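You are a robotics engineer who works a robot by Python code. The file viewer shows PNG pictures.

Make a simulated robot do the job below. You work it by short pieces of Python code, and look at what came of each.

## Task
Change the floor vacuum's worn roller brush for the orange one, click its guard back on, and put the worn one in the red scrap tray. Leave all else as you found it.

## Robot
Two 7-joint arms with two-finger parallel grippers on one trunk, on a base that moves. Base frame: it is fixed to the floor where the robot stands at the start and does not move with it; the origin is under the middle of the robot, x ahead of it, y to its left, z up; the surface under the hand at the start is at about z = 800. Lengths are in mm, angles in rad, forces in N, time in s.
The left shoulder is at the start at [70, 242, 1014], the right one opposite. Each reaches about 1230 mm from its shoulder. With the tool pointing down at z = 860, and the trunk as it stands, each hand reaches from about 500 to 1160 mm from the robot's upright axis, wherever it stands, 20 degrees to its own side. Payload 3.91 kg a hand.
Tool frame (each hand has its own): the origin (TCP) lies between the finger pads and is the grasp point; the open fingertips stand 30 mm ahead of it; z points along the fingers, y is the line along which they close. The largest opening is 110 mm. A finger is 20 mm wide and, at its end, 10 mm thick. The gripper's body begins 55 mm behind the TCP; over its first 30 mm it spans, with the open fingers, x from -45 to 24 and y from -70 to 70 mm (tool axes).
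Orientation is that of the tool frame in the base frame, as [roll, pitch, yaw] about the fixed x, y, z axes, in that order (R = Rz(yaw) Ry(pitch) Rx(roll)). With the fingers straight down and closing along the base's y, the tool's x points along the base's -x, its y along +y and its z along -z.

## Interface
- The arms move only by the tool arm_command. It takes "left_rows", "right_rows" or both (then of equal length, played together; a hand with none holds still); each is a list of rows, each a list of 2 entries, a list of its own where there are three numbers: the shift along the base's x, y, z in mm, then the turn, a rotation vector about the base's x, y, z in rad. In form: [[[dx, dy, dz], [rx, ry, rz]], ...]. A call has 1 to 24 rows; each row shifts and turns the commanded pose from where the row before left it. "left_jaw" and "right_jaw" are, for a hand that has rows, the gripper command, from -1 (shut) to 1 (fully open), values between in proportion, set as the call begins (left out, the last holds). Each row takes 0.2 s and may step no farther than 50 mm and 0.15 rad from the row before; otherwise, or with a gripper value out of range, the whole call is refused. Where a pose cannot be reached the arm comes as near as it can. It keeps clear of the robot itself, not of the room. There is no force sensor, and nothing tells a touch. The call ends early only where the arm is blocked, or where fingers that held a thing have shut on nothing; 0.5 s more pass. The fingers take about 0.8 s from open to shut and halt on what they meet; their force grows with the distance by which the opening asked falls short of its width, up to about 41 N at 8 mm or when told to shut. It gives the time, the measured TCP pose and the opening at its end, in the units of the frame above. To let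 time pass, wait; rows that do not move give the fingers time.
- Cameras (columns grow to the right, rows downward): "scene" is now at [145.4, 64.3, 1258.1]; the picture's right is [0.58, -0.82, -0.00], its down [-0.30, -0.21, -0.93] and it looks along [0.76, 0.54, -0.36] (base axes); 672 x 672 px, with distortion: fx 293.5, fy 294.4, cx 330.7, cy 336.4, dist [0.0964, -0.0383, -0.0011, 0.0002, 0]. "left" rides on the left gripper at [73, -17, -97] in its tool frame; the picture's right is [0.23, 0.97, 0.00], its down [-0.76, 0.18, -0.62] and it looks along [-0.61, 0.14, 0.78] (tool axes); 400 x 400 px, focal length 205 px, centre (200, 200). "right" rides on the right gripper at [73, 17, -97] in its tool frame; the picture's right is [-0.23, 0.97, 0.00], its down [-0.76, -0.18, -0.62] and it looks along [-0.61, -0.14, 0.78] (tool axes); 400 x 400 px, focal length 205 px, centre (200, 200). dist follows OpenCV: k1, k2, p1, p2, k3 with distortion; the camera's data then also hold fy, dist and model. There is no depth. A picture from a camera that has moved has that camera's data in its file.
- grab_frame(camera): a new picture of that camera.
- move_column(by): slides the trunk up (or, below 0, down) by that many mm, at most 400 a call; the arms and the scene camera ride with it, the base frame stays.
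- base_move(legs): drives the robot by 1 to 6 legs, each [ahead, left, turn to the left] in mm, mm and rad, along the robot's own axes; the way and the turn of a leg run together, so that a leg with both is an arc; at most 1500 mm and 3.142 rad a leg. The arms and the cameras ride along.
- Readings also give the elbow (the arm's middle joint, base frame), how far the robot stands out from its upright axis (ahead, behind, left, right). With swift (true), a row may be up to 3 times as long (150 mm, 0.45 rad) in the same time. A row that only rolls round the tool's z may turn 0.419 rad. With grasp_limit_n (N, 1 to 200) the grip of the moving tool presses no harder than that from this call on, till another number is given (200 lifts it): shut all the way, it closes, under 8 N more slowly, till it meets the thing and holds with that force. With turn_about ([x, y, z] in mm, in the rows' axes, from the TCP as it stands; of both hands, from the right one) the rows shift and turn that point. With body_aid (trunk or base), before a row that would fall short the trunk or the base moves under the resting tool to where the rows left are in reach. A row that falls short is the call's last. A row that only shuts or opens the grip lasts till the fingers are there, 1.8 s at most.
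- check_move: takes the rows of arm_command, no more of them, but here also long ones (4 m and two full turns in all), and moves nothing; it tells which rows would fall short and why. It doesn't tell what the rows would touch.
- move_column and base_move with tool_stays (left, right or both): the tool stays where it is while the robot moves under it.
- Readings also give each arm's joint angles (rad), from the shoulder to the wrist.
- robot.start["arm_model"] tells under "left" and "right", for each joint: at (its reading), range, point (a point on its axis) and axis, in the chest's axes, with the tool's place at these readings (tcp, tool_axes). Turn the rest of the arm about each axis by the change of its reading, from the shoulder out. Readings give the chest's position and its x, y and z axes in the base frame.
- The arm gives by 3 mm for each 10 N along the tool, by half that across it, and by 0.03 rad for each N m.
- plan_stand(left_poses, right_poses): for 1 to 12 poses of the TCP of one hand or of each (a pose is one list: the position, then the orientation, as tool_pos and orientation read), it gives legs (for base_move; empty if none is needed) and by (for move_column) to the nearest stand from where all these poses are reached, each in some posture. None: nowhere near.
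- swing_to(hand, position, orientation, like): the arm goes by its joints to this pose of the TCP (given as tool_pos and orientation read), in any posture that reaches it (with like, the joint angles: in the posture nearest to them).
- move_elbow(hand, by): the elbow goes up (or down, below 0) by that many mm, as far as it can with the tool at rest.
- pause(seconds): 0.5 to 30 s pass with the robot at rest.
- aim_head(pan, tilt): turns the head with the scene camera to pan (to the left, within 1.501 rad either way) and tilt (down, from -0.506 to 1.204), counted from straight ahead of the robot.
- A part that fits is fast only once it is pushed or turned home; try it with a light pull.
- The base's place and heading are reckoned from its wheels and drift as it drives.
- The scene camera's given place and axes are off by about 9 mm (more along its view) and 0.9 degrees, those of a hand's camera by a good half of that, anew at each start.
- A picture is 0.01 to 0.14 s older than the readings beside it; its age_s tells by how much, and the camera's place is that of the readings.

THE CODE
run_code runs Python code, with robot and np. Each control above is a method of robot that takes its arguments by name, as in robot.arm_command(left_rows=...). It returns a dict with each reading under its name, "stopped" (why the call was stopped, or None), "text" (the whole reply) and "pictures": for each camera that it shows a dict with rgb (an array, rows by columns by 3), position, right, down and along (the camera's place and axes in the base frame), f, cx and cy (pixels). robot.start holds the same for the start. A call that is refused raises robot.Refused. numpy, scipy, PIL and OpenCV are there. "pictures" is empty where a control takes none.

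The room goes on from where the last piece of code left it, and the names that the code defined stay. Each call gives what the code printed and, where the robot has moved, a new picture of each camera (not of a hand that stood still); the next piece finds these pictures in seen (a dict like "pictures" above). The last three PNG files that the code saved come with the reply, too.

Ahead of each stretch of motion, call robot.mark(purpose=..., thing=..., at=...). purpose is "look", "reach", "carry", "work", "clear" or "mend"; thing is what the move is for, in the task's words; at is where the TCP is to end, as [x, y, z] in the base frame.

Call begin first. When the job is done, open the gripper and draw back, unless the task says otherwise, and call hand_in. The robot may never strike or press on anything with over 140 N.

Request:
begin()

```text
The code runs in /workdir/runs/start0.
t: 0.0
left_tool_pos: [499.5, 548.1, 1000.7]
left_orientation: [3.141, -0.001, -3.139]
left_opening: 109.9
left_joint angles: [0.079, 1.477, 0.387, 2.176, 1.761, -2.002, 0.634]
left_elbow: [104.6, 783.4, 981.4]
right_tool_pos: [735.2, -85.6, 1041.5]
right_orientation: [-3.14, 0.0, -3.142]
right_opening: 109.8
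right_joint angles: [1.616, 0.585, -1.197, 1.789, -1.447, 1.946, -1.908]
right_elbow: [537.5, -514.6, 1049.4]
trunk travel left (down, up): [-459.0, 481.0]
robot x, y, heading: [0.1, 0.8, -0.001]
stands out: [793.0, 270.0, 872.0, 601.0]
chest position: [7.7, 2.5, 1013.3]
chest axes: [[1.0, 0.0, -0.0077], [0.0, 1.0, -0.0029], [0.0077, 0.0029, 1.0]]
head pan, tilt: [0.614, 0.363]
at 0 s; pictures: scene, right, left
```

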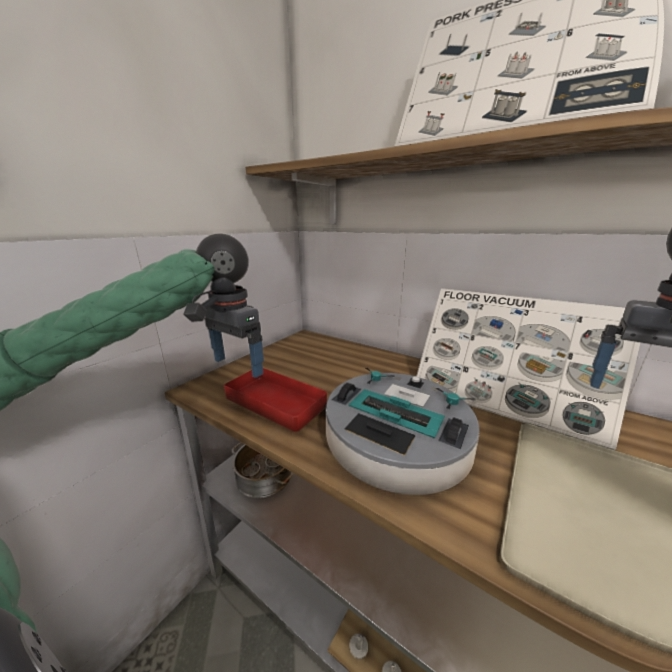

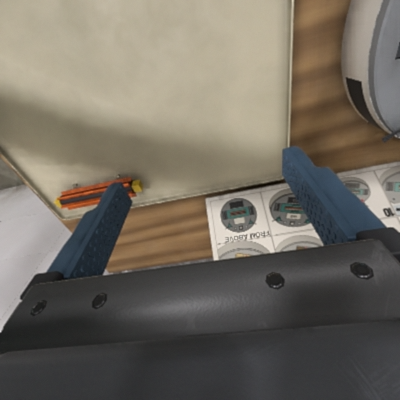

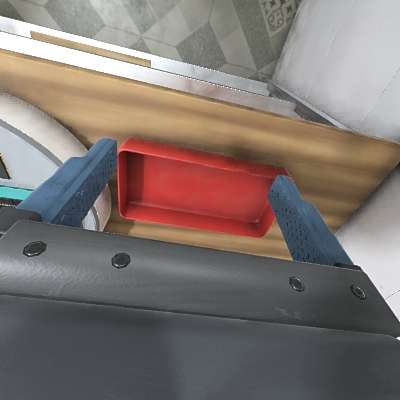

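```python
from PIL import Image
import cv2, json
s=robot.start
print(s.keys())
for k,v in s['pictures'].items():
    print(k,{a:b for a,b in v.items() if a!='rgb'})
print(s['arm_model'])
im=s['pictures']['scene']['rgb']
def crop(im,box,scale,name):
    I=Image.fromarray(np.asarray(im,dtype=np.uint8)).crop(box)
    I=I.resize((int(I.width*scale),int(I.height*scale)),Image.LANCZOS); I.save(name)
crop(im,(410,275,650,455),5,'a.png')
crop(im,(310,355,490,505),6,'b.png')
```

```text
dict_keys(['stopped', 'text', 't', 'left_tool_pos', 'left_orientation', 'left_opening', 'left_joint angles', 'left_elbow', 'right_tool_pos', 'right_orientation', 'right_opening', 'right_joint angles', 'right_elbow', 'trunk travel left (down, up)', 'robot x, y, heading', 'stands out', 'chest position', 'chest axes', 'head pan, tilt', 'pictures', 'arm_model'])
scene {'position': array([ 145.4,   64.3, 1258.1]), 'right': array([ 0.5771, -0.8167, -0.0021]), 'down': array([-0.2968, -0.2074, -0.9321]), 'along': array([ 0.7608,  0.5386, -0.3621]), 'f': 293.5, 'cx': 330.7, 'cy': 336.4, 'fy': 294.4, 'dist': array([ 0.0964, -0.0383, -0.0011,  0.0002,  0.    ]), 'model': 'radial', 'age_s': 0.05}
right {'position': array([ 662.1,  -68.3, 1138.9]), 'right': array([ 0.2268,  0.974 , -0.0014]), 'down': array([ 0.7624, -0.1767,  0.6225]), 'along': array([ 0.6061, -0.1422, -0.7826]), 'f': 205.1, 'cx': 200.0, 'cy': 200.0, 'age_s': 0.035}
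left {'position': array([ 428. ,  532. , 1097.8]), 'right': array([-0.2278,  0.9738,  0.001 ]), 'down': array([0.763 , 0.1778, 0.6215]), 'along': array([ 0.605 ,  0.1424, -0.7834]), 'f': 205.1, 'cx': 200.0, 'cy': 200.0, 'age_s': 0.043}
{'left': {'at': [0.07784, 1.47637, 0.38711, 2.17677, 1.76016, -2.00137, 0.63286], 'range': [[-1.15192, 2.96706], [-0.40143, 2.56563], [-2.56563, 2.56563], [0.03491, 2.51327], [-2.86234, 2.86234], [-2.00713, 2.00713], [-3.00197, 3.00197]], 'point': [[62.2, 152.9, 1.7], [62.2, 239.6, 1.9], [63.5, 401.1, -12.9], [99.6, 779.4, -30.5], [234.8, 724.4, 44.2], [481.7, 541.4, 188.4], [482.5, 541.7, 133.4]], 'axis': [[0.0, -1.0, -0.0029], [0.9963, -0.0002, 0.0854], [-0.008, -0.9958, 0.0911], [0.4549, -0.0847, -0.8865], [-0.7273, 0.539, -0.4248], [-0.5903, -0.8071, -0.0134], [-0.0146, -0.0059, 0.9999]], 'slides': [False, False, False, False, False, False, False], 'tcp': [484.5, 542.5, -1.6], 'tool_axes': [[-0.9999, -0.0013, -0.0146], [-0.0014, 1.0, 0.0059], [0.0146, 0.0059, -0.9999]]}, 'right': {'at': [1.61635, 0.58556, -1.19764, 1.78861, -1.44688, 1.94639, -1.90782], 'range': [[-1.15192, 2.96706], [-0.40143, 2.56563], [-2.56563, 2.56563], [0.03491, 2.51327], [-2.86234, 2.86234], [-2.00713, 2.00713], [-3.00197, 3.00197]], 'point': [[62.2, -158.8, 0.8], [62.2, -245.4, 0.5], [197.2, -335.1, 7.4], [530.7, -515.6, 38.2], [613.2, -389.4, 102.9], [716.0, -92.0, 230.2], [716.8, -91.8, 175.2]], 'axis': [[0.0, -1.0, -0.0029], [0.0532, 0.0029, -0.9986], [0.8323, -0.5527, 0.0427], [-0.2507, -0.3065, 0.9183], [0.3029, 0.8761, 0.3751], [-0.9434, 0.3314, -0.0123], [0.0146, 0.0044, -0.9999]], 'slides': [False, False, False, False, False, False, False], 'tcp': [718.7, -91.2, 40.2], 'tool_axes': [[-0.9999, 0.0007, -0.0146], [0.0007, 1.0, 0.0044], [0.0146, 0.0044, -0.9999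]]}}
at 0 s; pictures: a.png, b.png
```

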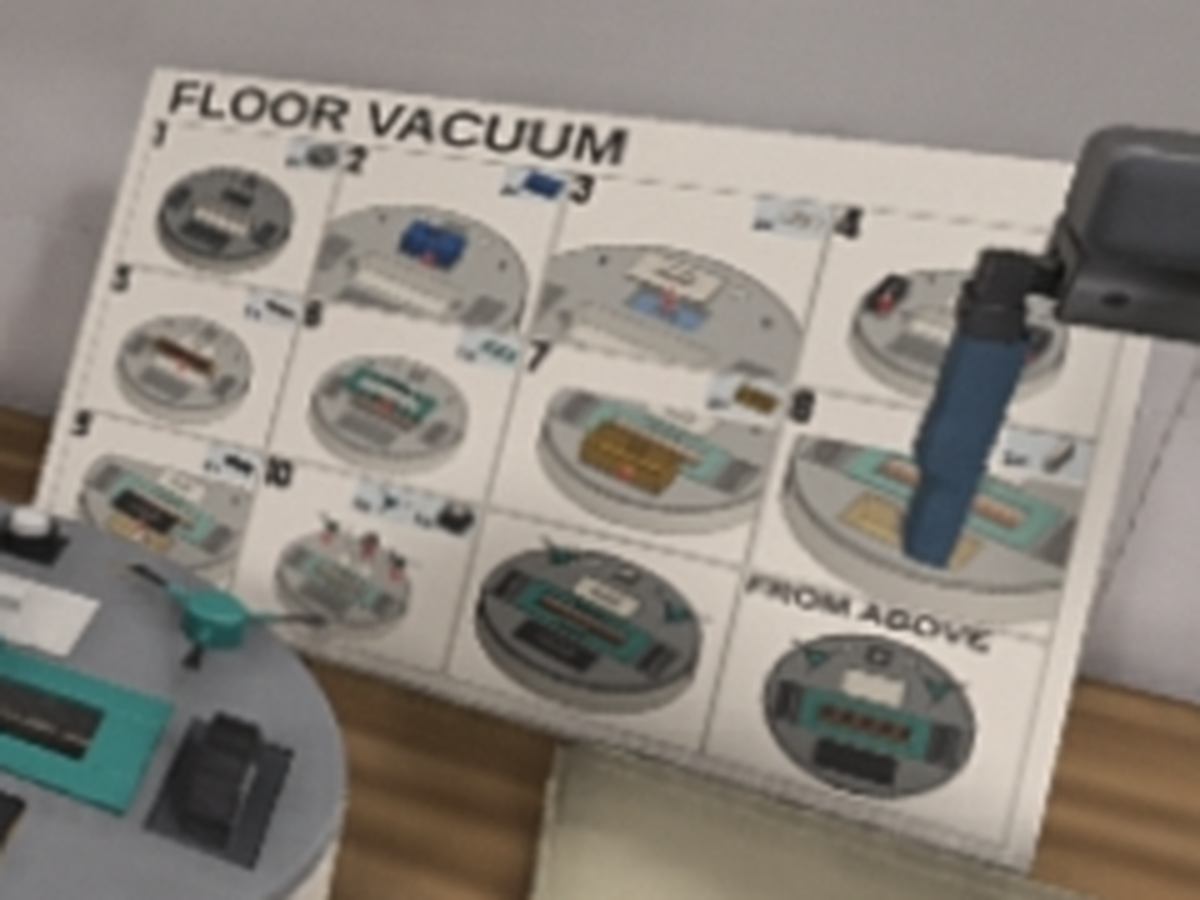

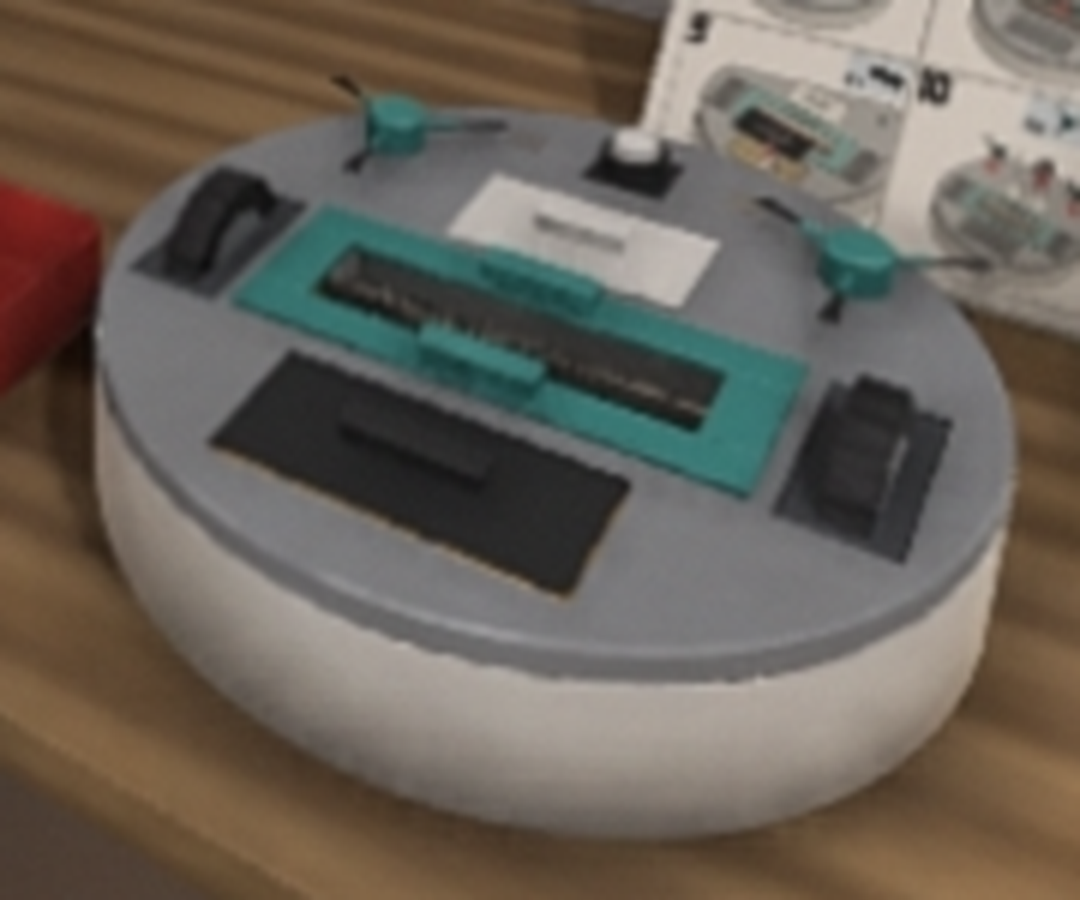

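```python
from scipy.spatial.transform import Rotation as Rot
def ray(p,uv):
    uv=np.array(uv,float).reshape(-1,2)
    if 'dist' in p and p['dist'] is not None:
        K=np.array([[p['f'],0,p['cx']],[0,p.get('fy',p['f']),p['cy']],[0,0,1]])
        n=cv2.undistortPoints(uv.reshape(-1,1,2),K,np.array(p['dist'],float)).reshape(-1,2)
    else:
        n=(uv-[p['cx'],p['cy']])/p['f']
    d=n[:,:1]*np.array(p['right'])+n[:,1:]*np.array(p['down'])+np.array(p['along'])
    return d/np.linalg.norm(d,axis=1,keepdims=True)
def onz(p,uv,z):
    d=ray(p,uv); o=np.array(p['position'])
    return o+d*((z-o[2])/d[:,2:3])
def proj(p,X):
    X=np.array(X,float).reshape(-1,3)-np.array(p['position'])
    c=np.stack([X@np.array(p['right']),X@np.array(p['down']),X@np.array(p['along'])],1)
    if 'dist' in p and p['dist'] is not None:
        K=np.array([[p['f'],0,p['cx']],[0,p.get('fy',p['f']),p['cy']],[0,0,1]])
        return cv2.projectPoints(c,np.zeros(3),np.zeros(3),K,np.array(p['dist'],float))[0].reshape(-1,2)
    return c[:,:2]/c[:,2:]*p['f']+[p['cx'],p['cy']]
def tri(obs):
    A=np.zeros((3,3));b=np.zeros(3)
    for p,uv in obs:
        d=ray(p,uv)[0];M=np.eye(3)-np.outer(d,d);A+=M;b+=M@np.array(p['position'])
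    X=np.linalg.solve(A,b)
    return X,[np.round(proj(p,X)[0]-uv,1) for p,uv in obs]
np.set_printoptions(precision=3,suppress=True)
r=robot.grab_frame(camera='scene'); print(r.keys(), r['text'])
def avg(cam,n=6):
    ps=[robot.grab_frame(camera=cam)['pictures'][cam] for i in range(n)]
    p=dict(ps[-1]); p['rgb']=np.mean([q['rgb'].astype(float) for q in ps],0).round().astype(np.uint8); return p
S0=avg('scene');L0=avg('left');R0=avg('right')
def cuv(box,scale,pts): return np.array(pts,float)/scale+np.array(box[:2])-0.5
g=cuv((310,355),6,[(237,297),(325,207),(808,367),(748,493)])
for z in (870,880,890): print(z,onz(S0,g,z))
print('tray',onz(S0,[(225,385),(261,366),(328,393),(298,420)],835))
print('table edge',onz(S0,[(166,396),(672,660),(304,332)],800))
crop(R0['rgb'],(40,150,170,240),8,'a.png')
crop(S0['rgb'],(340,380,460,450),9,'b.png')
crop(L0['rgb'],(0,80,320,280),3,'c.png')
```

```text
dict_keys(['stopped', 'text', 'taken', 'pictures']) taken
870 [[637.033 361.483 870.   ]
 [712.936 365.726 870.   ]
 [719.278 174.924 870.   ]
 [640.936 171.885 870.   ]]
880 [[624.365 353.826 880.   ]
 [698.313 357.96  880.   ]
 [704.491 172.074 880.   ]
 [628.168 169.113 880.   ]]
890 [[611.697 346.168 890.   ]
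 [683.69  350.193 890.   ]
 [689.704 169.223 890.   ]
 [615.4   166.341 890.   ]]
tray [[563.497 719.572 835.   ]
 [698.74  725.387 835.   ]
 [691.99  460.458 835.   ]
 [560.881 450.722 835.   ]]
table edge [[ 470.732  857.656  800.   ]
 [ 506.765 -149.336  800.   ]
 [1083.683  875.105  800.   ]]
at 0 s; pictures: a.png, b.png, c.png
```

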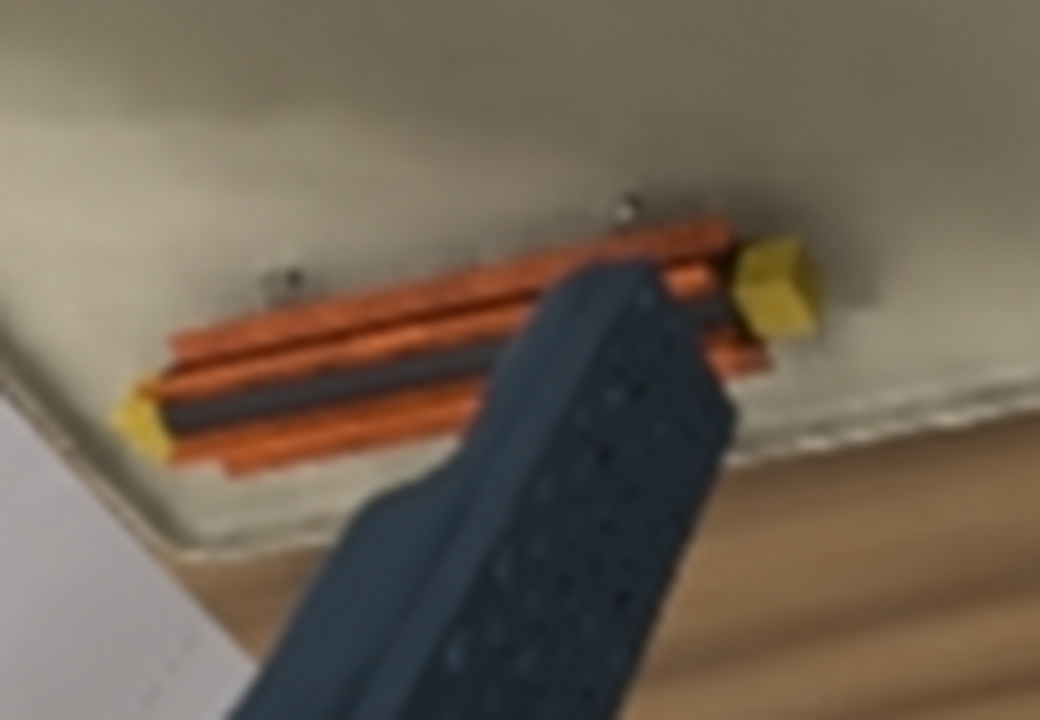

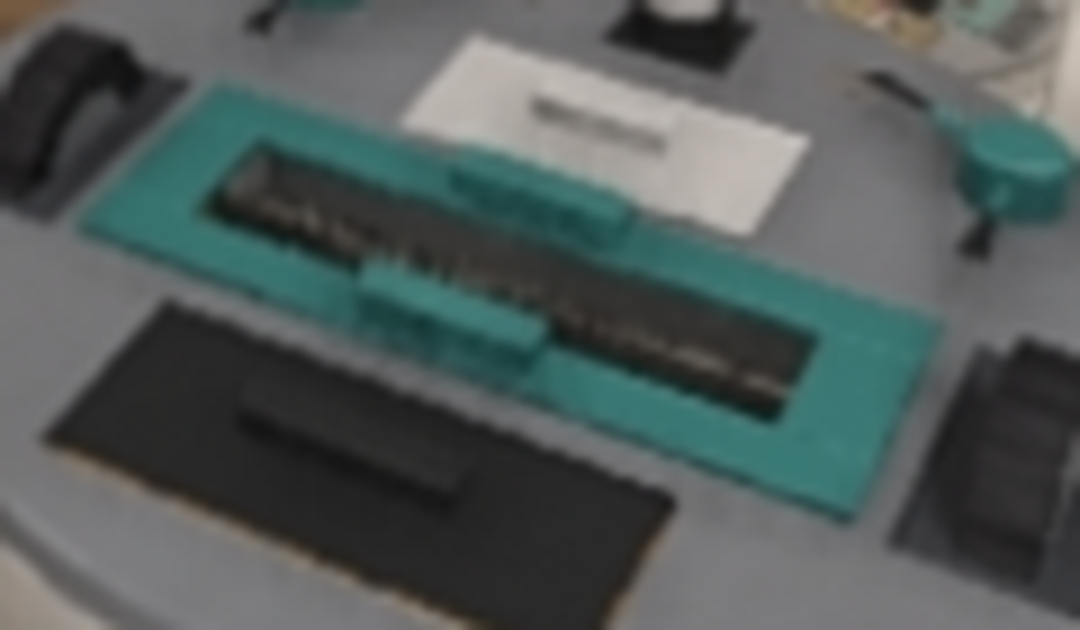

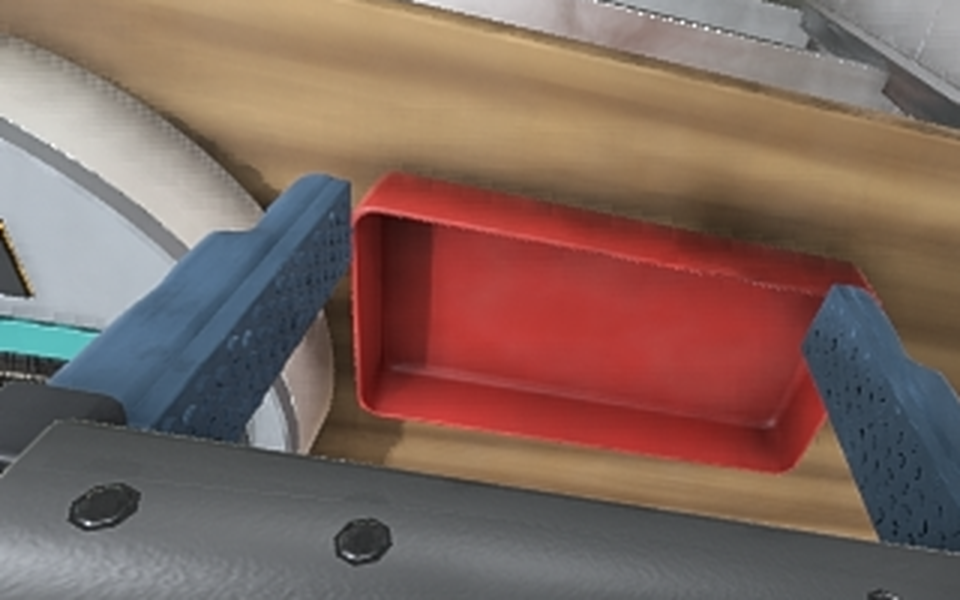

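```python
print(onz(R0,cuv((40,150),8,[(130,420),(790,285)]),825))
robot.mark(purpose='look',thing='floor vacuum and orange roller brush',at=list(s['right_tool_pos']))
r=robot.aim_head(pan=0.05,tilt=0.6); print(r['text'])
S1=avg('scene')
crop(S1['rgb'],(0,150,672,520),2,'a.png')
```

```text
[[ 845.864 -403.816  825.   ]
 [ 845.177 -228.652  825.   ]]
t: 1.4
left_tool_pos: [499.5, 548.3, 1000.9]
left_orientation: [3.141, -0.002, -3.139]
left_opening: 109.9
left_joint angles: [0.079, 1.477, 0.386, 2.176, 1.761, -2.002, 0.634]
left_elbow: [104.6, 783.4, 981.4]
right_tool_pos: [734.7, -85.6, 1041.2]
right_orientation: [-3.14, -0.002, -3.142]
right_opening: 109.8
right_joint angles: [1.616, 0.586, -1.197, 1.789, -1.447, 1.948, -1.908]
right_elbow: [537.5, -514.6, 1049.4]
trunk travel left (down, up): [-459.0, 481.0]
robot x, y, heading: [0.1, 0.8, -0.001]
stands out: [793.0, 270.0, 872.0, 601.0]
chest position: [7.7, 2.5, 1013.3]
chest axes: [[1.0, 0.0, -0.0077], [0.0, 1.0, -0.0029], [0.0077, 0.0029, 1.0]]
head pan, tilt: [0.052, 0.6]
at 1 s; pictures: scene, a.png
```

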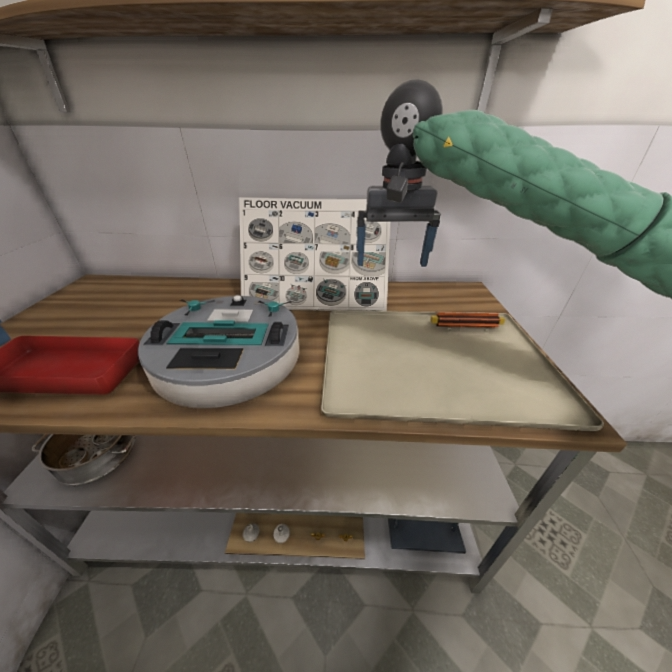

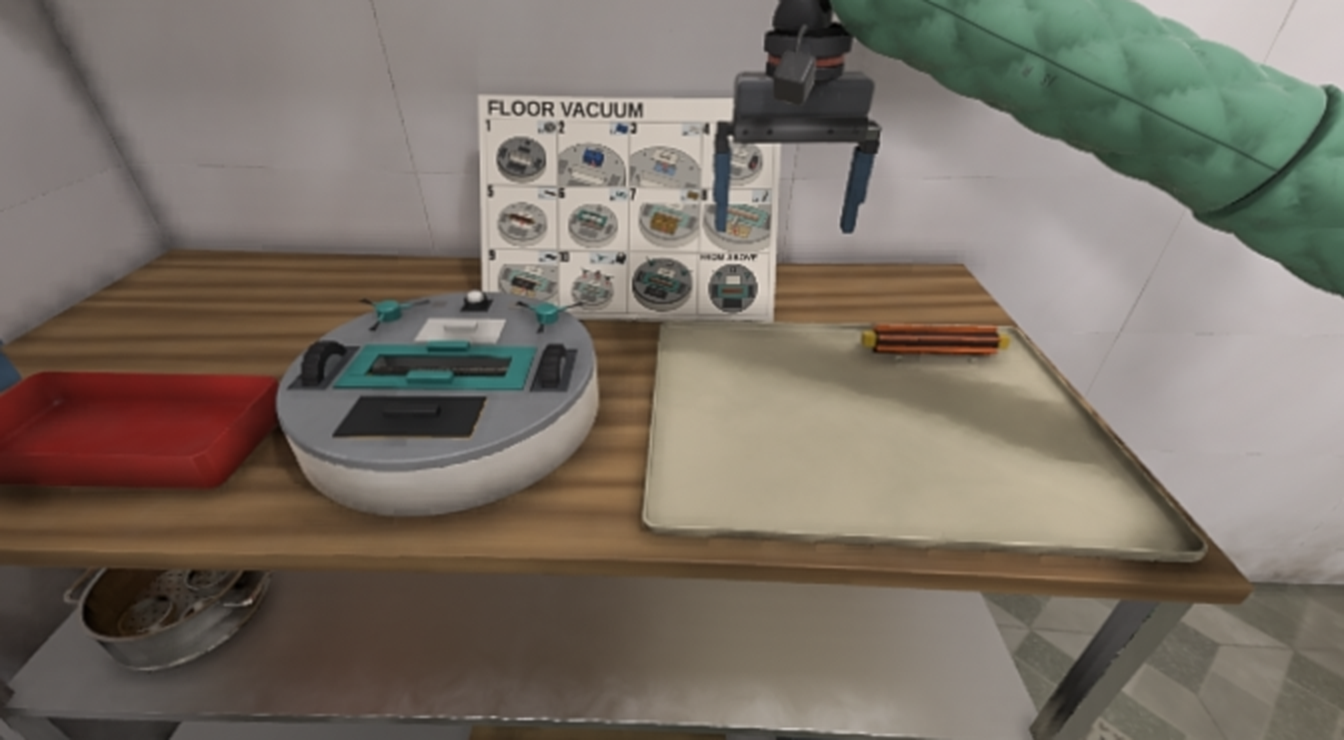

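```python
print({a:b for a,b in S1.items() if a!='rgb'})
crop(S1['rgb'],(420,300,520,345),11,'a.png')
crop(S1['rgb'],(150,300,290,375),8,'b.png')
crop(S1['rgb'],(235,195,395,315),7,'c.png')
```

```text
{'position': array([ 158.3,    8.8, 1233.9]), 'right': array([ 0.052, -0.999,  0.003]), 'down': array([-0.57 , -0.032, -0.821]), 'along': array([ 0.82 ,  0.042, -0.571]), 'f': 293.5, 'cx': 330.7, 'cy': 336.4, 'fy': 294.4, 'dist': array([ 0.096, -0.038, -0.001,  0.   ,  0.   ]), 'model': 'radial', 'age_s': 0.028}
at 1 s; pictures: a.png, b.png, c.png
```

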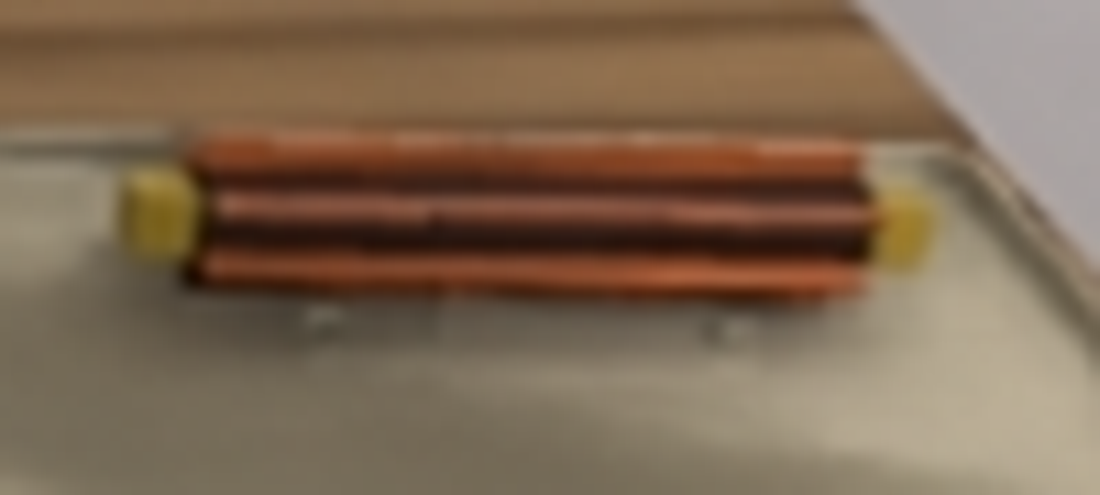

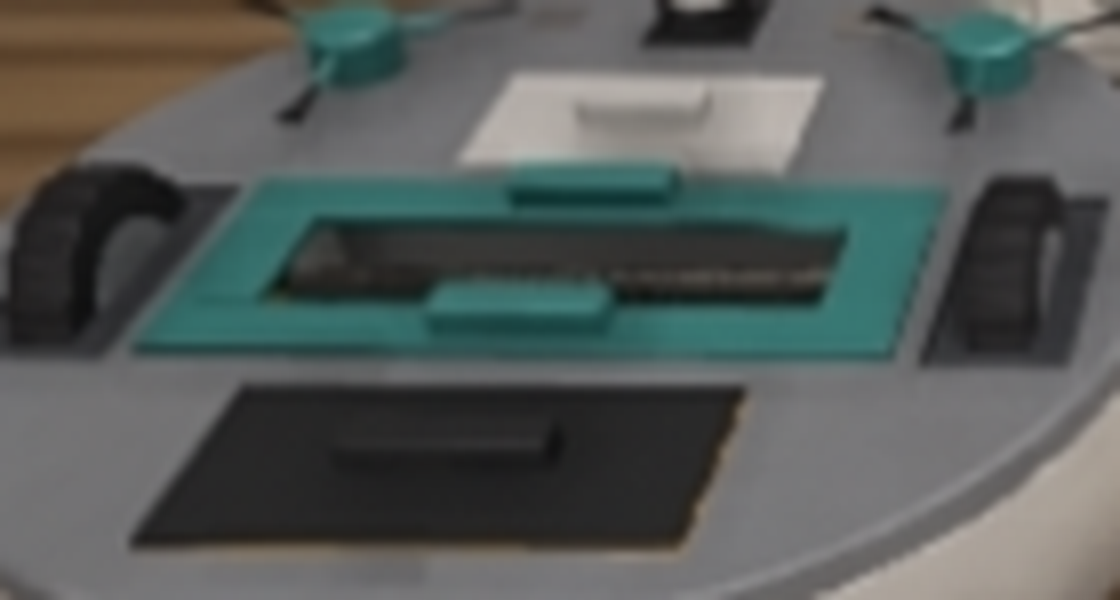

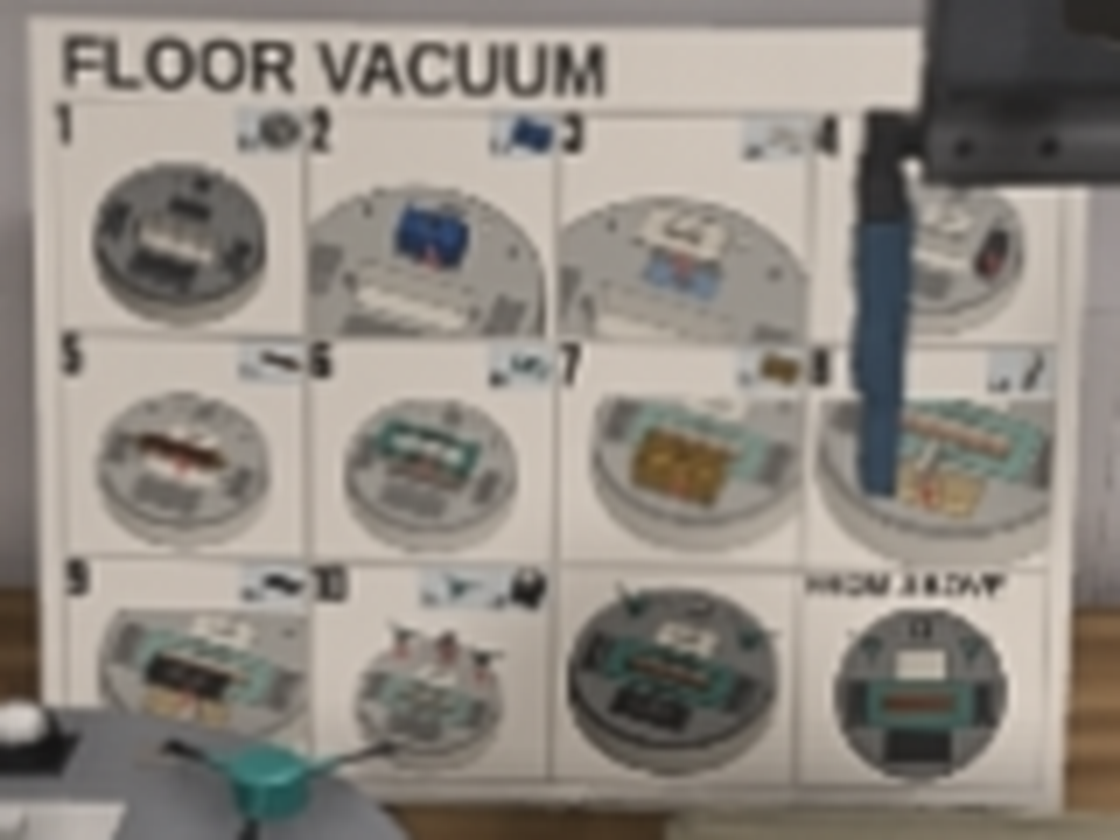

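```python
g0=cuv((340,380),9,[(77,226),(222,86),(945,320),(855,512)])
g1=cuv((150,300),8,[(131,346),(262,178),(950,190),(893,353)])
for a,b in zip(g0,g1): print(tri([(S0,a),(S1,b)]))
# dust bin lid corner (far left): seen in L0
print('lid corner',tri([(S1,cuv((150,300),8,[(241,384)])[0]),(L0,cuv((0,80),3,[(32,297)])[0])]))
print('lid corner',tri([(S0,cuv((340,380),9,[(165,298)])[0]),(L0,cuv((0,80),3,[(32,297)])[0])]))
print('lid corner',tri([(S1,cuv((150,300),8,[(128,546)])[0]),(L0,cuv((0,80),3,[(1,218)])[0])]))
b1=cuv((420,300),11,[(158,215),(905,228)]); b0=cuv((40,150),8,[(778,287),(143,422)])
for a,b in zip(b0,b1): print('brush',tri([(R0,a),(S1,b)]))
for z in (870,880,890): print(z,onz(S1,g1,z))
t1=cuv((0,150),2,[(280,378),(205,457),(40,373)]); t0=cuv((0,80),3,[(362,410),(358,210),(790,470)])
for a,b in zip(t0,t1): print('tray',tri([(L0,a),(S1,b)]))
print('cream',onz(S1,cuv((0,150),2,[(645,525),(660,322),(1012,327),(1208,553)]),812))
print('table',onz(S1,cuv((0,150),2,[(1250,590),(965,265),(165,252),(0,552)]),800))
print('card',onz(S1,cuv((0,150),2,[(775,320),(600,320)]),800))
```

```text
(array([587.504, 333.257, 907.855]), [array([ 0.2, -0.4]), array([-0.2,  0.5])])
(array([647.218, 329.159, 916.162]), [array([ 0.2, -0.3]), array([-0.1,  0.4])])
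(array([668.934, 164.691, 906.   ]), [array([ 0.1, -0.1]), array([-0.1,  0.1])])
(array([596.133, 161.465, 906.705]), [array([ 0.2, -0.3]), array([-0.1,  0.3])])
lid corner (array([617.498, 331.057, 877.137]), [array([ 0.2, -0.6]), array([ 0.4, -0.9])])
lid corner (array([620.457, 327.545, 872.701]), [array([ 0.4, -0.8]), array([ 0.7, -1.4])])
lid corner (array([573.509, 334.149, 873.274]), [array([ 1.8, -5. ]), array([ 3.5, -7.6])])
brush (array([ 846.933, -232.199,  821.411]), [array([ 0.6, -0.2]), array([ 0.4, -0.1])])
brush (array([ 848.138, -402.181,  822.371]), [array([ 0.6, -0.3]), array([ 0.4, -0.3])])
870 [[638.927 371.443 870.   ]
 [719.852 376.194 870.   ]
 [725.617 181.859 870.   ]
 [646.405 178.695 870.   ]]
880 [[625.72  361.478 880.   ]
 [704.42  366.098 880.   ]
 [710.027 177.103 880.   ]
 [632.992 174.026 880.   ]]
890 [[612.512 351.512 890.   ]
 [688.989 356.002 890.   ]
 [694.437 172.348 890.   ]
 [619.579 169.358 890.   ]]
tray (array([681.75 , 456.994, 848.609]), [array([ 0.3, -0.8]), array([ 0.2, -0.6])])
tray (array([562.155, 455.642, 844.389]), [array([ 0.9, -1.9]), array([ 0.9, -1.4])])
tray (array([671.127, 704.1  , 852.028]), [array([ 0.2, -0.5]), array([ 0.3, -0.4])])
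cream [[ 521.833   42.749  812.   ]
 [ 893.898   49.712  812.   ]
 [ 903.036 -436.123  812.   ]
 [ 524.92  -434.756  812.   ]]
table [[ 498.972 -455.461  800.   ]
 [1133.8   -458.982  800.   ]
 [1096.151  909.929  800.   ]
 [ 480.421  596.579  800.   ]]
card [[ 929.775 -119.206  800.   ]
 [ 915.517  140.206  800.   ]]
at 1 s; pictures: none, as the robot has not moved
```

```python
last=r
def Rdown(yaw):  # yaw=0: tool x -> -x base, closing along y
    return Rot.from_rotvec([0,0,yaw])*Rot.from_matrix([[-1,0,0],[0,1,0],[0,0,-1]])
cmd={h:[np.array(s[h+'_tool_pos'],float),Rot.from_euler('xyz',s[h+'_orientation'])] for h in('left','right')}
def plan(p0,R0_,wps,step=40,rstep=0.13):
    rows=[];p=np.array(p0,float);R=R0_
    for w in wps:
        q=np.array(w[0],float);Q=w[1] if len(w)>1 and w[1] is not None else R
        st=w[2] if len(w)>2 else step
        rv=(Q*R.inv()).as_rotvec()
        n=int(max(1,np.ceil(np.linalg.norm(q-p)/st),np.ceil(np.linalg.norm(rv)/rstep)))
        rows+=[[((q-p)/n).tolist(),(rv/n).tolist()]]*n
        p,R=q,Q
    return rows,p,R
yv=np.radians(2.2)
Rg=Rdown(-np.pi/2+yv)
rows,_,_=plan(*cmd['right'],[((668,268,1010),Rg),((668,268,910),),((668,268,990),),((580,-300,980),)],step=150,rstep=.5)
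print(robot.check_move(right_rows=rows)['text'])
for sg in(-1,1):
    Rl=Rdown(sg*np.pi/2+yv)
    rows,_,_=plan(*cmd['left'],[((668,268,1000),Rl),((668,268,870),),((668,268,990),),((620,580,980),),((620,580,850),),((620,580,990),),((847,-317,980),),((847,-317,840),),((847,-317,990),),((668,268,990),)],step=250,rstep=.6)
    print(sg,len(rows),robot.check_move(left_rows=rows)['text'])
```

```text
every row is in reach
-1 18 left hand would fall short: row 12, 13, 14, 15, 16, 17 (row 12: joint 1, 2 at its end (1 is at the shoulder); short by 170.0 mm and 0.0 rad; another posture of the arm reaches the last pose; with body_aid the robot looks for a place from which the rows are in reach)
1 18 left hand would fall short: row 12, 13, 14, 15, 16, 17 (row 12: joint 1, 2 at its end (1 is at the shoulder); short by 170.0 mm and 0.0 rad; another posture of the arm reaches the last pose; with body_aid the robot looks for a place from which the rows are in reach)
at 1 s; pictures: scene
```

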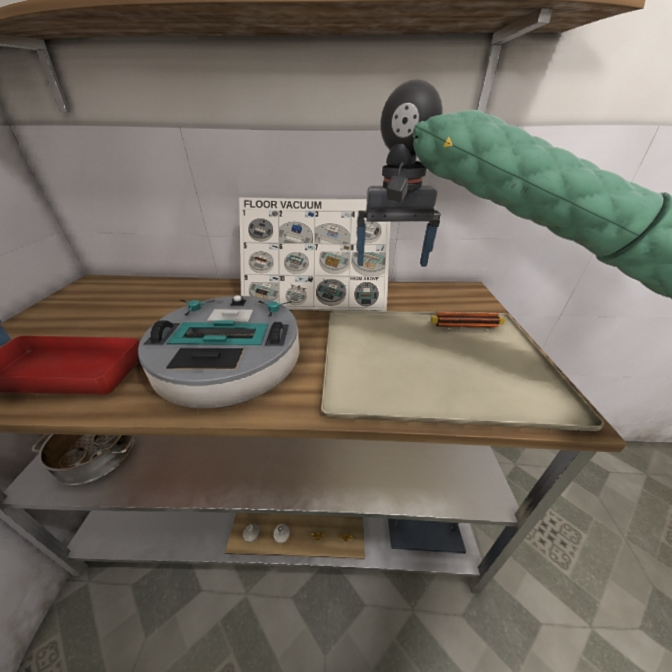

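```python
rows,_,_=plan(*cmd['right'],[((668,268,1000),Rg),((668,268,870),),((668,268,980),),((620,575,980),),((620,575,840),),((620,575,980),),((847,-317,970),),((847,-317,840),),((847,-317,980),),((668,268,980),)],step=200,rstep=.6)
print(len(rows),robot.check_move(right_rows=rows)['text'])
for sg in(-1,1):
    Rl=Rdown(sg*np.pi/2+yv)
    for park in [(380,700,960),(880,680,980),(350,560,940)]:
        rows,_,_=plan(*cmd['left'],[((668,268,1000),Rl),((668,268,910),),((668,268,980),),(park,),((668,268,980),)],step=150,rstep=.6)
        print(sg,park,len(rows),robot.check_move(left_rows=rows)['text'])
Rl=Rg
rows,_,_=plan(*cmd['left'],[((668,268,980),Rl),((668,268,860),),((668,268,960),),((620,580,960),),((620,580,840),),((620,580,960),),((720,100,960),),((847,-317,920),),((847,-317,840),)],step=120,rstep=.6)
print(len(rows),robot.check_move(left_rows=rows)['text'])
```

```text
20 right hand would fall short: row 7, 8, 9, 10 (row 7: the arm would meet the robot's body; short by 86.0 mm and 0.0 rad; another posture of the arm reaches the last pose; with body_aid the robot looks for a place from which the rows are in reach)
-1 (380, 700, 960) 13 every row is in reach
-1 (880, 680, 980) 13 every row is in reach
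-1 (350, 560, 940) 11 every row is in reach
1 (380, 700, 960) 13 every row is in reach
1 (880, 680, 980) 13 every row is in reach
1 (350, 560, 940) 11 every row is in reach
20 left hand would fall short: row 16, 17, 18, 19, 20 (row 16: joint 1, 2 at its end (1 is at the shoulder); short by 72.0 mm and 0.0 rad; another posture of the arm reaches the last pose; with body_aid the robot looks for a place from which the rows are in reach)
at 1 s; pictures: scene
```

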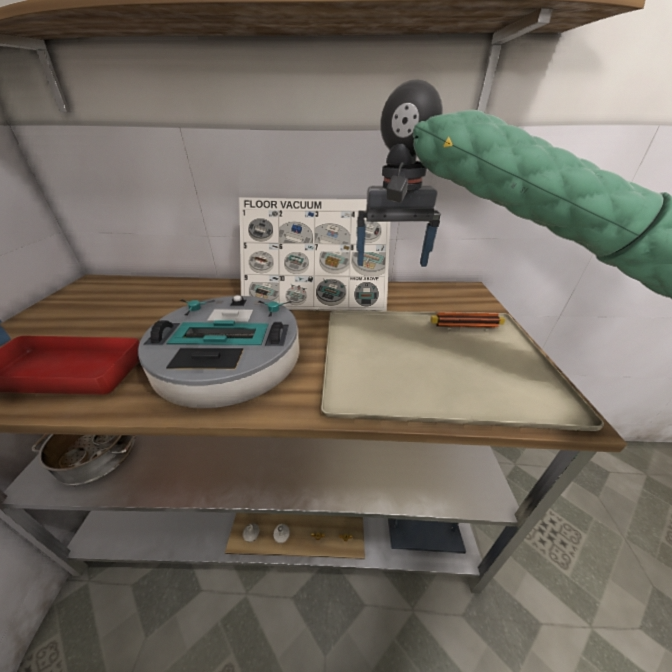

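```python
Z=[[0,0,0],[0,0,0]]
for park in [(380,700,960),(350,560,940),(400,740,960)]:
  for sg in (-1,1):
    Rl=Rdown(sg*np.pi/2+yv)
    lr,_,_=plan(*cmd['left'],[((668,268,980),Rl),(park,)],step=250,rstep=.6)
    rr,_,_=plan(*cmd['right'],[((668,268,980),Rg),((620,575,970),),((620,575,840),),((620,575,970),),((847,-317,970),),((847,-317,840),),((847,-317,980),),((668,268,980),)],step=250,rstep=.6)
    print(park,sg,len(lr)+len(rr),robot.check_move(left_rows=lr+[Z]*len(rr),right_rows=[Z]*len(lr)+rr)['text'])
# left wall position
print(onz(S0,[(215,575),(120,665)],0), onz(S0,[(304,332),(166,396)],800))
```

```text
(380, 700, 960) -1 22 right hand would fall short: row 11, 12, 13, 14 (row 11: the arm would meet the robot's body; short by 85.0 mm and 0.0 rad; another posture of the arm reaches the last pose; with body_aid the robot looks for a place from which the rows are in reach)
(380, 700, 960) 1 22 right hand would fall short: row 11, 12, 13, 14 (row 11: the arm would meet the robot's body; short by 85.0 mm and 0.0 rad; another posture of the arm reaches the last pose; with body_aid the robot looks for a place from which the rows are in reach)
(350, 560, 940) -1 21 right hand would fall short: row 10, 11, 12, 13 (row 10: the arm would meet the robot's body; short by 86.0 mm and 0.0 rad; another posture of the arm reaches the last pose; with body_aid the robot looks for a place from which the rows are in reach)
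(350, 560, 940) 1 21 right hand would fall short: row 10, 11, 12, 13 (row 10: the arm would meet the robot's body; short by 86.0 mm and 0.0 rad; another posture of the arm reaches the last pose; with body_aid the robot looks for a place from which the rows are in reach)
(400, 740, 960) -1 22 right hand would fall short: row 11, 12, 13, 14 (row 11: the arm would meet the robot's body; short by 85.0 mm and 0.0 rad; another posture of the arm reaches the last pose; with body_aid the robot looks for a place from which the rows are in reach)
(400, 740, 960) 1 22 right hand would fall short: row 11, 12, 13, 14 (row 11: the arm would meet the robot's body; short by 85.0 mm and 0.0 rad; another posture of the arm reaches the last pose; with body_aid the robot looks for a place from which the rows are in reach)
[[510.451 860.753   0.   ]
 [194.495 880.243   0.   ]] [[1083.683  875.105  800.   ]
 [ 470.732  857.656  800.   ]]
at 1 s; pictures: scene
```

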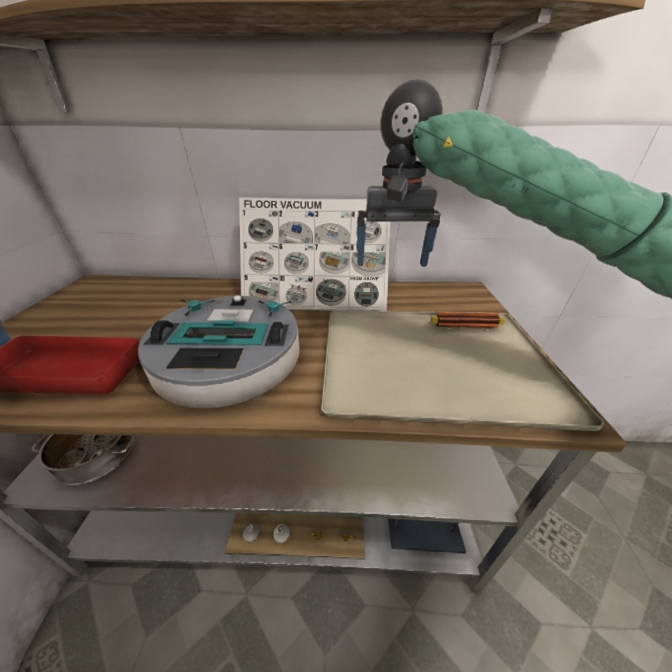

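```python
rows,_,_=plan(*cmd['right'],[((847,317,980),Rg),((847,317,830),),((847,317,980),),((668,-268,980),),((668,-268,860),),((620,-580,980),),((620,-580,840),)],step=200,rstep=.6)
print('mirror test',robot.check_move(right_rows=rows)['text'])
e=Rg.as_euler('xyz').tolist()
print(robot.plan_stand(left_poses=[[847,-317,830]+e,[847,-317,960]+e,[668,268,860]+e,[620,580,840]+e])['text'])
from scipy.optimize import least_squares
def fk(h,q,rd=None):
    rd=rd or last
    m=s['arm_model'][h];T=np.eye(4);pts=[]
    for i in range(7):
        a=np.array(m['axis'][i]);p=np.array(m['point'][i]);pts.append(T[:3,:3]@p+T[:3,3])
        Ri=Rot.from_rotvec(a/np.linalg.norm(a)*(q[i]-m['at'][i])).as_matrix()
        Ti=np.eye(4);Ti[:3,:3]=Ri;Ti[:3,3]=p-Ri@p;T=T@Ti
    C=np.array(rd['chest axes']).T;c=np.array(rd['chest position'])
    tcp=T[:3,:3]@np.array(m['tcp'])+T[:3,3]
    return C@tcp+c,Rot.from_matrix(C@T[:3,:3]@np.array(m['tool_axes']).T),np.array(pts)@C.T+c
print(fk('left',last['left_joint angles'])[0])
def ik(h,p,R,ez,q0):
    rg=np.array(s['arm_model'][h]['range'])
    def f(q):
        t,Q,pts=fk(h,q);return np.r_[t-p,300*(Q*R.inv()).as_rotvec(),0.1*(pts[3,2]-ez)]
    o=least_squares(f,q0,bounds=(rg[:,0],rg[:,1]));return o.x,o.cost
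q0=np.array(last['left_joint angles'])
for ez in (990,1020,1050):
    q,c=ik('left',np.array([668,268,1000]),Rg,ez,[1.4,1,1.2,2,1.5,-1.9,0]);print(ez,q,c,fk('left',q)[2][3])
    for t in (.25,.5,.75): 
        a=fk('left',q0+(q-q0)*t);print('   ',a[0],a[2][3],a[1].apply([0,0,1]))
    q2,c=ik('left',np.array([847,-317,840]),Rg,ez,q);print(' brush',q2,c,fk('left',q2)[2][3])
    q2,c=ik('left',np.array([620,580,840]),Rg,ez,q);print(' tray',q2,c,fk('left',q2)[2][3])
```

```text
mirror test every row is in reach
legs: [[0.0, 0.0, -0.524]]
by: 0.0
[ 492.186  545.204 1006.667]
990 [ 1.451  0.926 -1.063  2.003  1.682 -1.975 -0.45 ] 2.9060301084632434e-23 [420.811 654.632 990.   ]
    [530.713 519.409 967.759] [154.305 768.654 916.733] [-0.003 -0.122 -0.992]
    [584.856 452.472 952.734] [238.46  741.937 889.08 ] [-0.021 -0.181 -0.983]
    [634.972 360.657 966.604] [336.515 703.122 912.768] [-0.031 -0.143 -0.989]
 brush [ 1.515 -0.17  -1.431  0.958  1.44  -1.661 -0.414] 4.841243136575522e-25 [596.239 114.412 990.   ]
 tray [ 1.115  1.459 -1.049  1.95   1.55  -1.653 -1.055] 8.158959426358953e-26 [161.08  775.921 990.   ]
1020 [ 1.547  0.953 -1.186  2.003  1.717 -1.908 -0.46 ] 3.1634251923030716e-24 [ 411.626  662.918 1020.   ]
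    [532.938 515.071 967.92 ] [155.567 769.228 921.038] [-0.001 -0.13  -0.992]
    [587.78  444.44  954.227] [240.208 743.969 900.076] [-0.02  -0.191 -0.981]
    [636.408 352.75  968.528] [335.53  707.654 932.91 ] [-0.03  -0.149 -0.988]
 brush [ 1.581 -0.165 -1.552  0.958  1.568 -1.591 -0.41 ] 3.731485855698308e-26 [ 597.324  116.775 1020.   ]
 tray [ 1.666  1.473 -1.642  1.951  1.588 -1.59  -1.055] 1.1506894946302332e-23 [ 159.759  776.654 1020.   ]
1050 [ 1.65   0.972 -1.315  2.003  1.751 -1.842 -0.471] 2.2834478844361904e-26 [ 402.551  668.658 1050.   ]
    [535.296 510.353 967.696] [157.272 769.55  924.514] [ 0.    -0.139 -0.99 ]
    [590.891 435.386 955.26 ] [243.021 745.179 910.086] [-0.019 -0.202 -0.979]
    [637.896 343.719 970.048] [335.689 710.563 952.549] [-0.03  -0.156 -0.987]
 brush [ 1.646 -0.167 -1.672  0.958  1.697 -1.521 -0.414] 2.298439048746341e-23 [ 595.845  115.576 1050.   ]
 tray [ 2.179  1.452 -2.196  1.95   1.626 -1.527 -1.057] 1.6256685684513957e-25 [ 159.594  775.507 1050.   ]
at 1 s; pictures: scene
```

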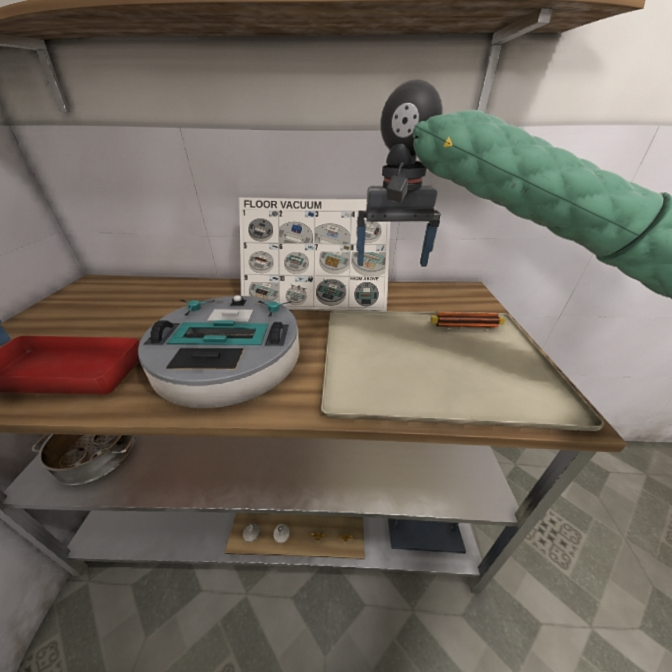

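```python
def jaw(mm): return float(np.clip(mm/55-1,-1,1))
def show(r,h):
    R=Rot.from_euler('xyz',r[h+'_orientation'])
    print(h,'pos',r[h+'_tool_pos'],'cmd',cmd[h][0],'roterr',(R*cmd[h][1].inv()).as_rotvec(),'open',r[h+'_opening'],'stopped',r['stopped'],'q',r[h+'_joint angles'],'elbow',r[h+'_elbow'],'t',r['t'])
def go(h,wps,j=None,step=40,rstep=0.13,**kw):
    global last
    rows,p,R=plan(*cmd[h],wps,step,rstep)
    a={h+'_rows':rows}
    if j is not None:a[h+'_jaw']=j
    last=robot.arm_command(**a,**kw);cmd[h]=[p,R]
    show(last,h)
    if last['stopped']: print(last['text'])
    return last
robot.mark(purpose='reach',thing='brush guard',at=[668,268,910])
r=go('right',[((668,275,1000),Rg)],j=jaw(84))
print(r['text'])
R1=avg('right');S2=avg('scene')
crop(R1['rgb'],(0,0,400,300),3,'a.png')
```

```text
right pos [666.2, 276.7, 1003.2] cmd [ 668.  275. 1000.] roterr [ 0.002 -0.004  0.002] open 83.9 stopped None q [1.847, 0.035, -1.536, 1.532, -1.309, 1.618, -0.103] elbow [587.1, -222.6, 1163.4] t 4.3
t: 4.3
left_tool_pos: [500.0, 548.4, 1000.1]
left_orientation: [3.141, -0.002, -3.139]
left_opening: 109.9
left_joint angles: [0.08, 1.489, 0.38, 2.18, 1.768, -1.993, 0.639]
left_elbow: [104.8, 780.8, 985.7]
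right_tool_pos: [666.2, 276.7, 1003.2]
right_orientation: [3.138, -0.002, 1.611]
right_opening: 83.9
right_joint angles: [1.847, 0.035, -1.536, 1.532, -1.309, 1.618, -0.103]
right_elbow: [587.1, -222.6, 1163.4]
right joints allow a turn about the tool's z of: [3.491, -2.793]
trunk travel left (down, up): [-459.0, 481.0]
robot x, y, heading: [0.1, 0.8, -0.001]
stands out: [725.0, 270.0, 874.0, 313.0]
chest position: [7.5, 4.4, 1012.7]
chest axes: [[1.0, -0.0001, -0.0078], [0.0, 1.0, -0.0051], [0.0078, 0.0051, 1.0]]
head pan, tilt: [0.052, 0.6]
at 4 s; pictures: scene, right, a.png
```

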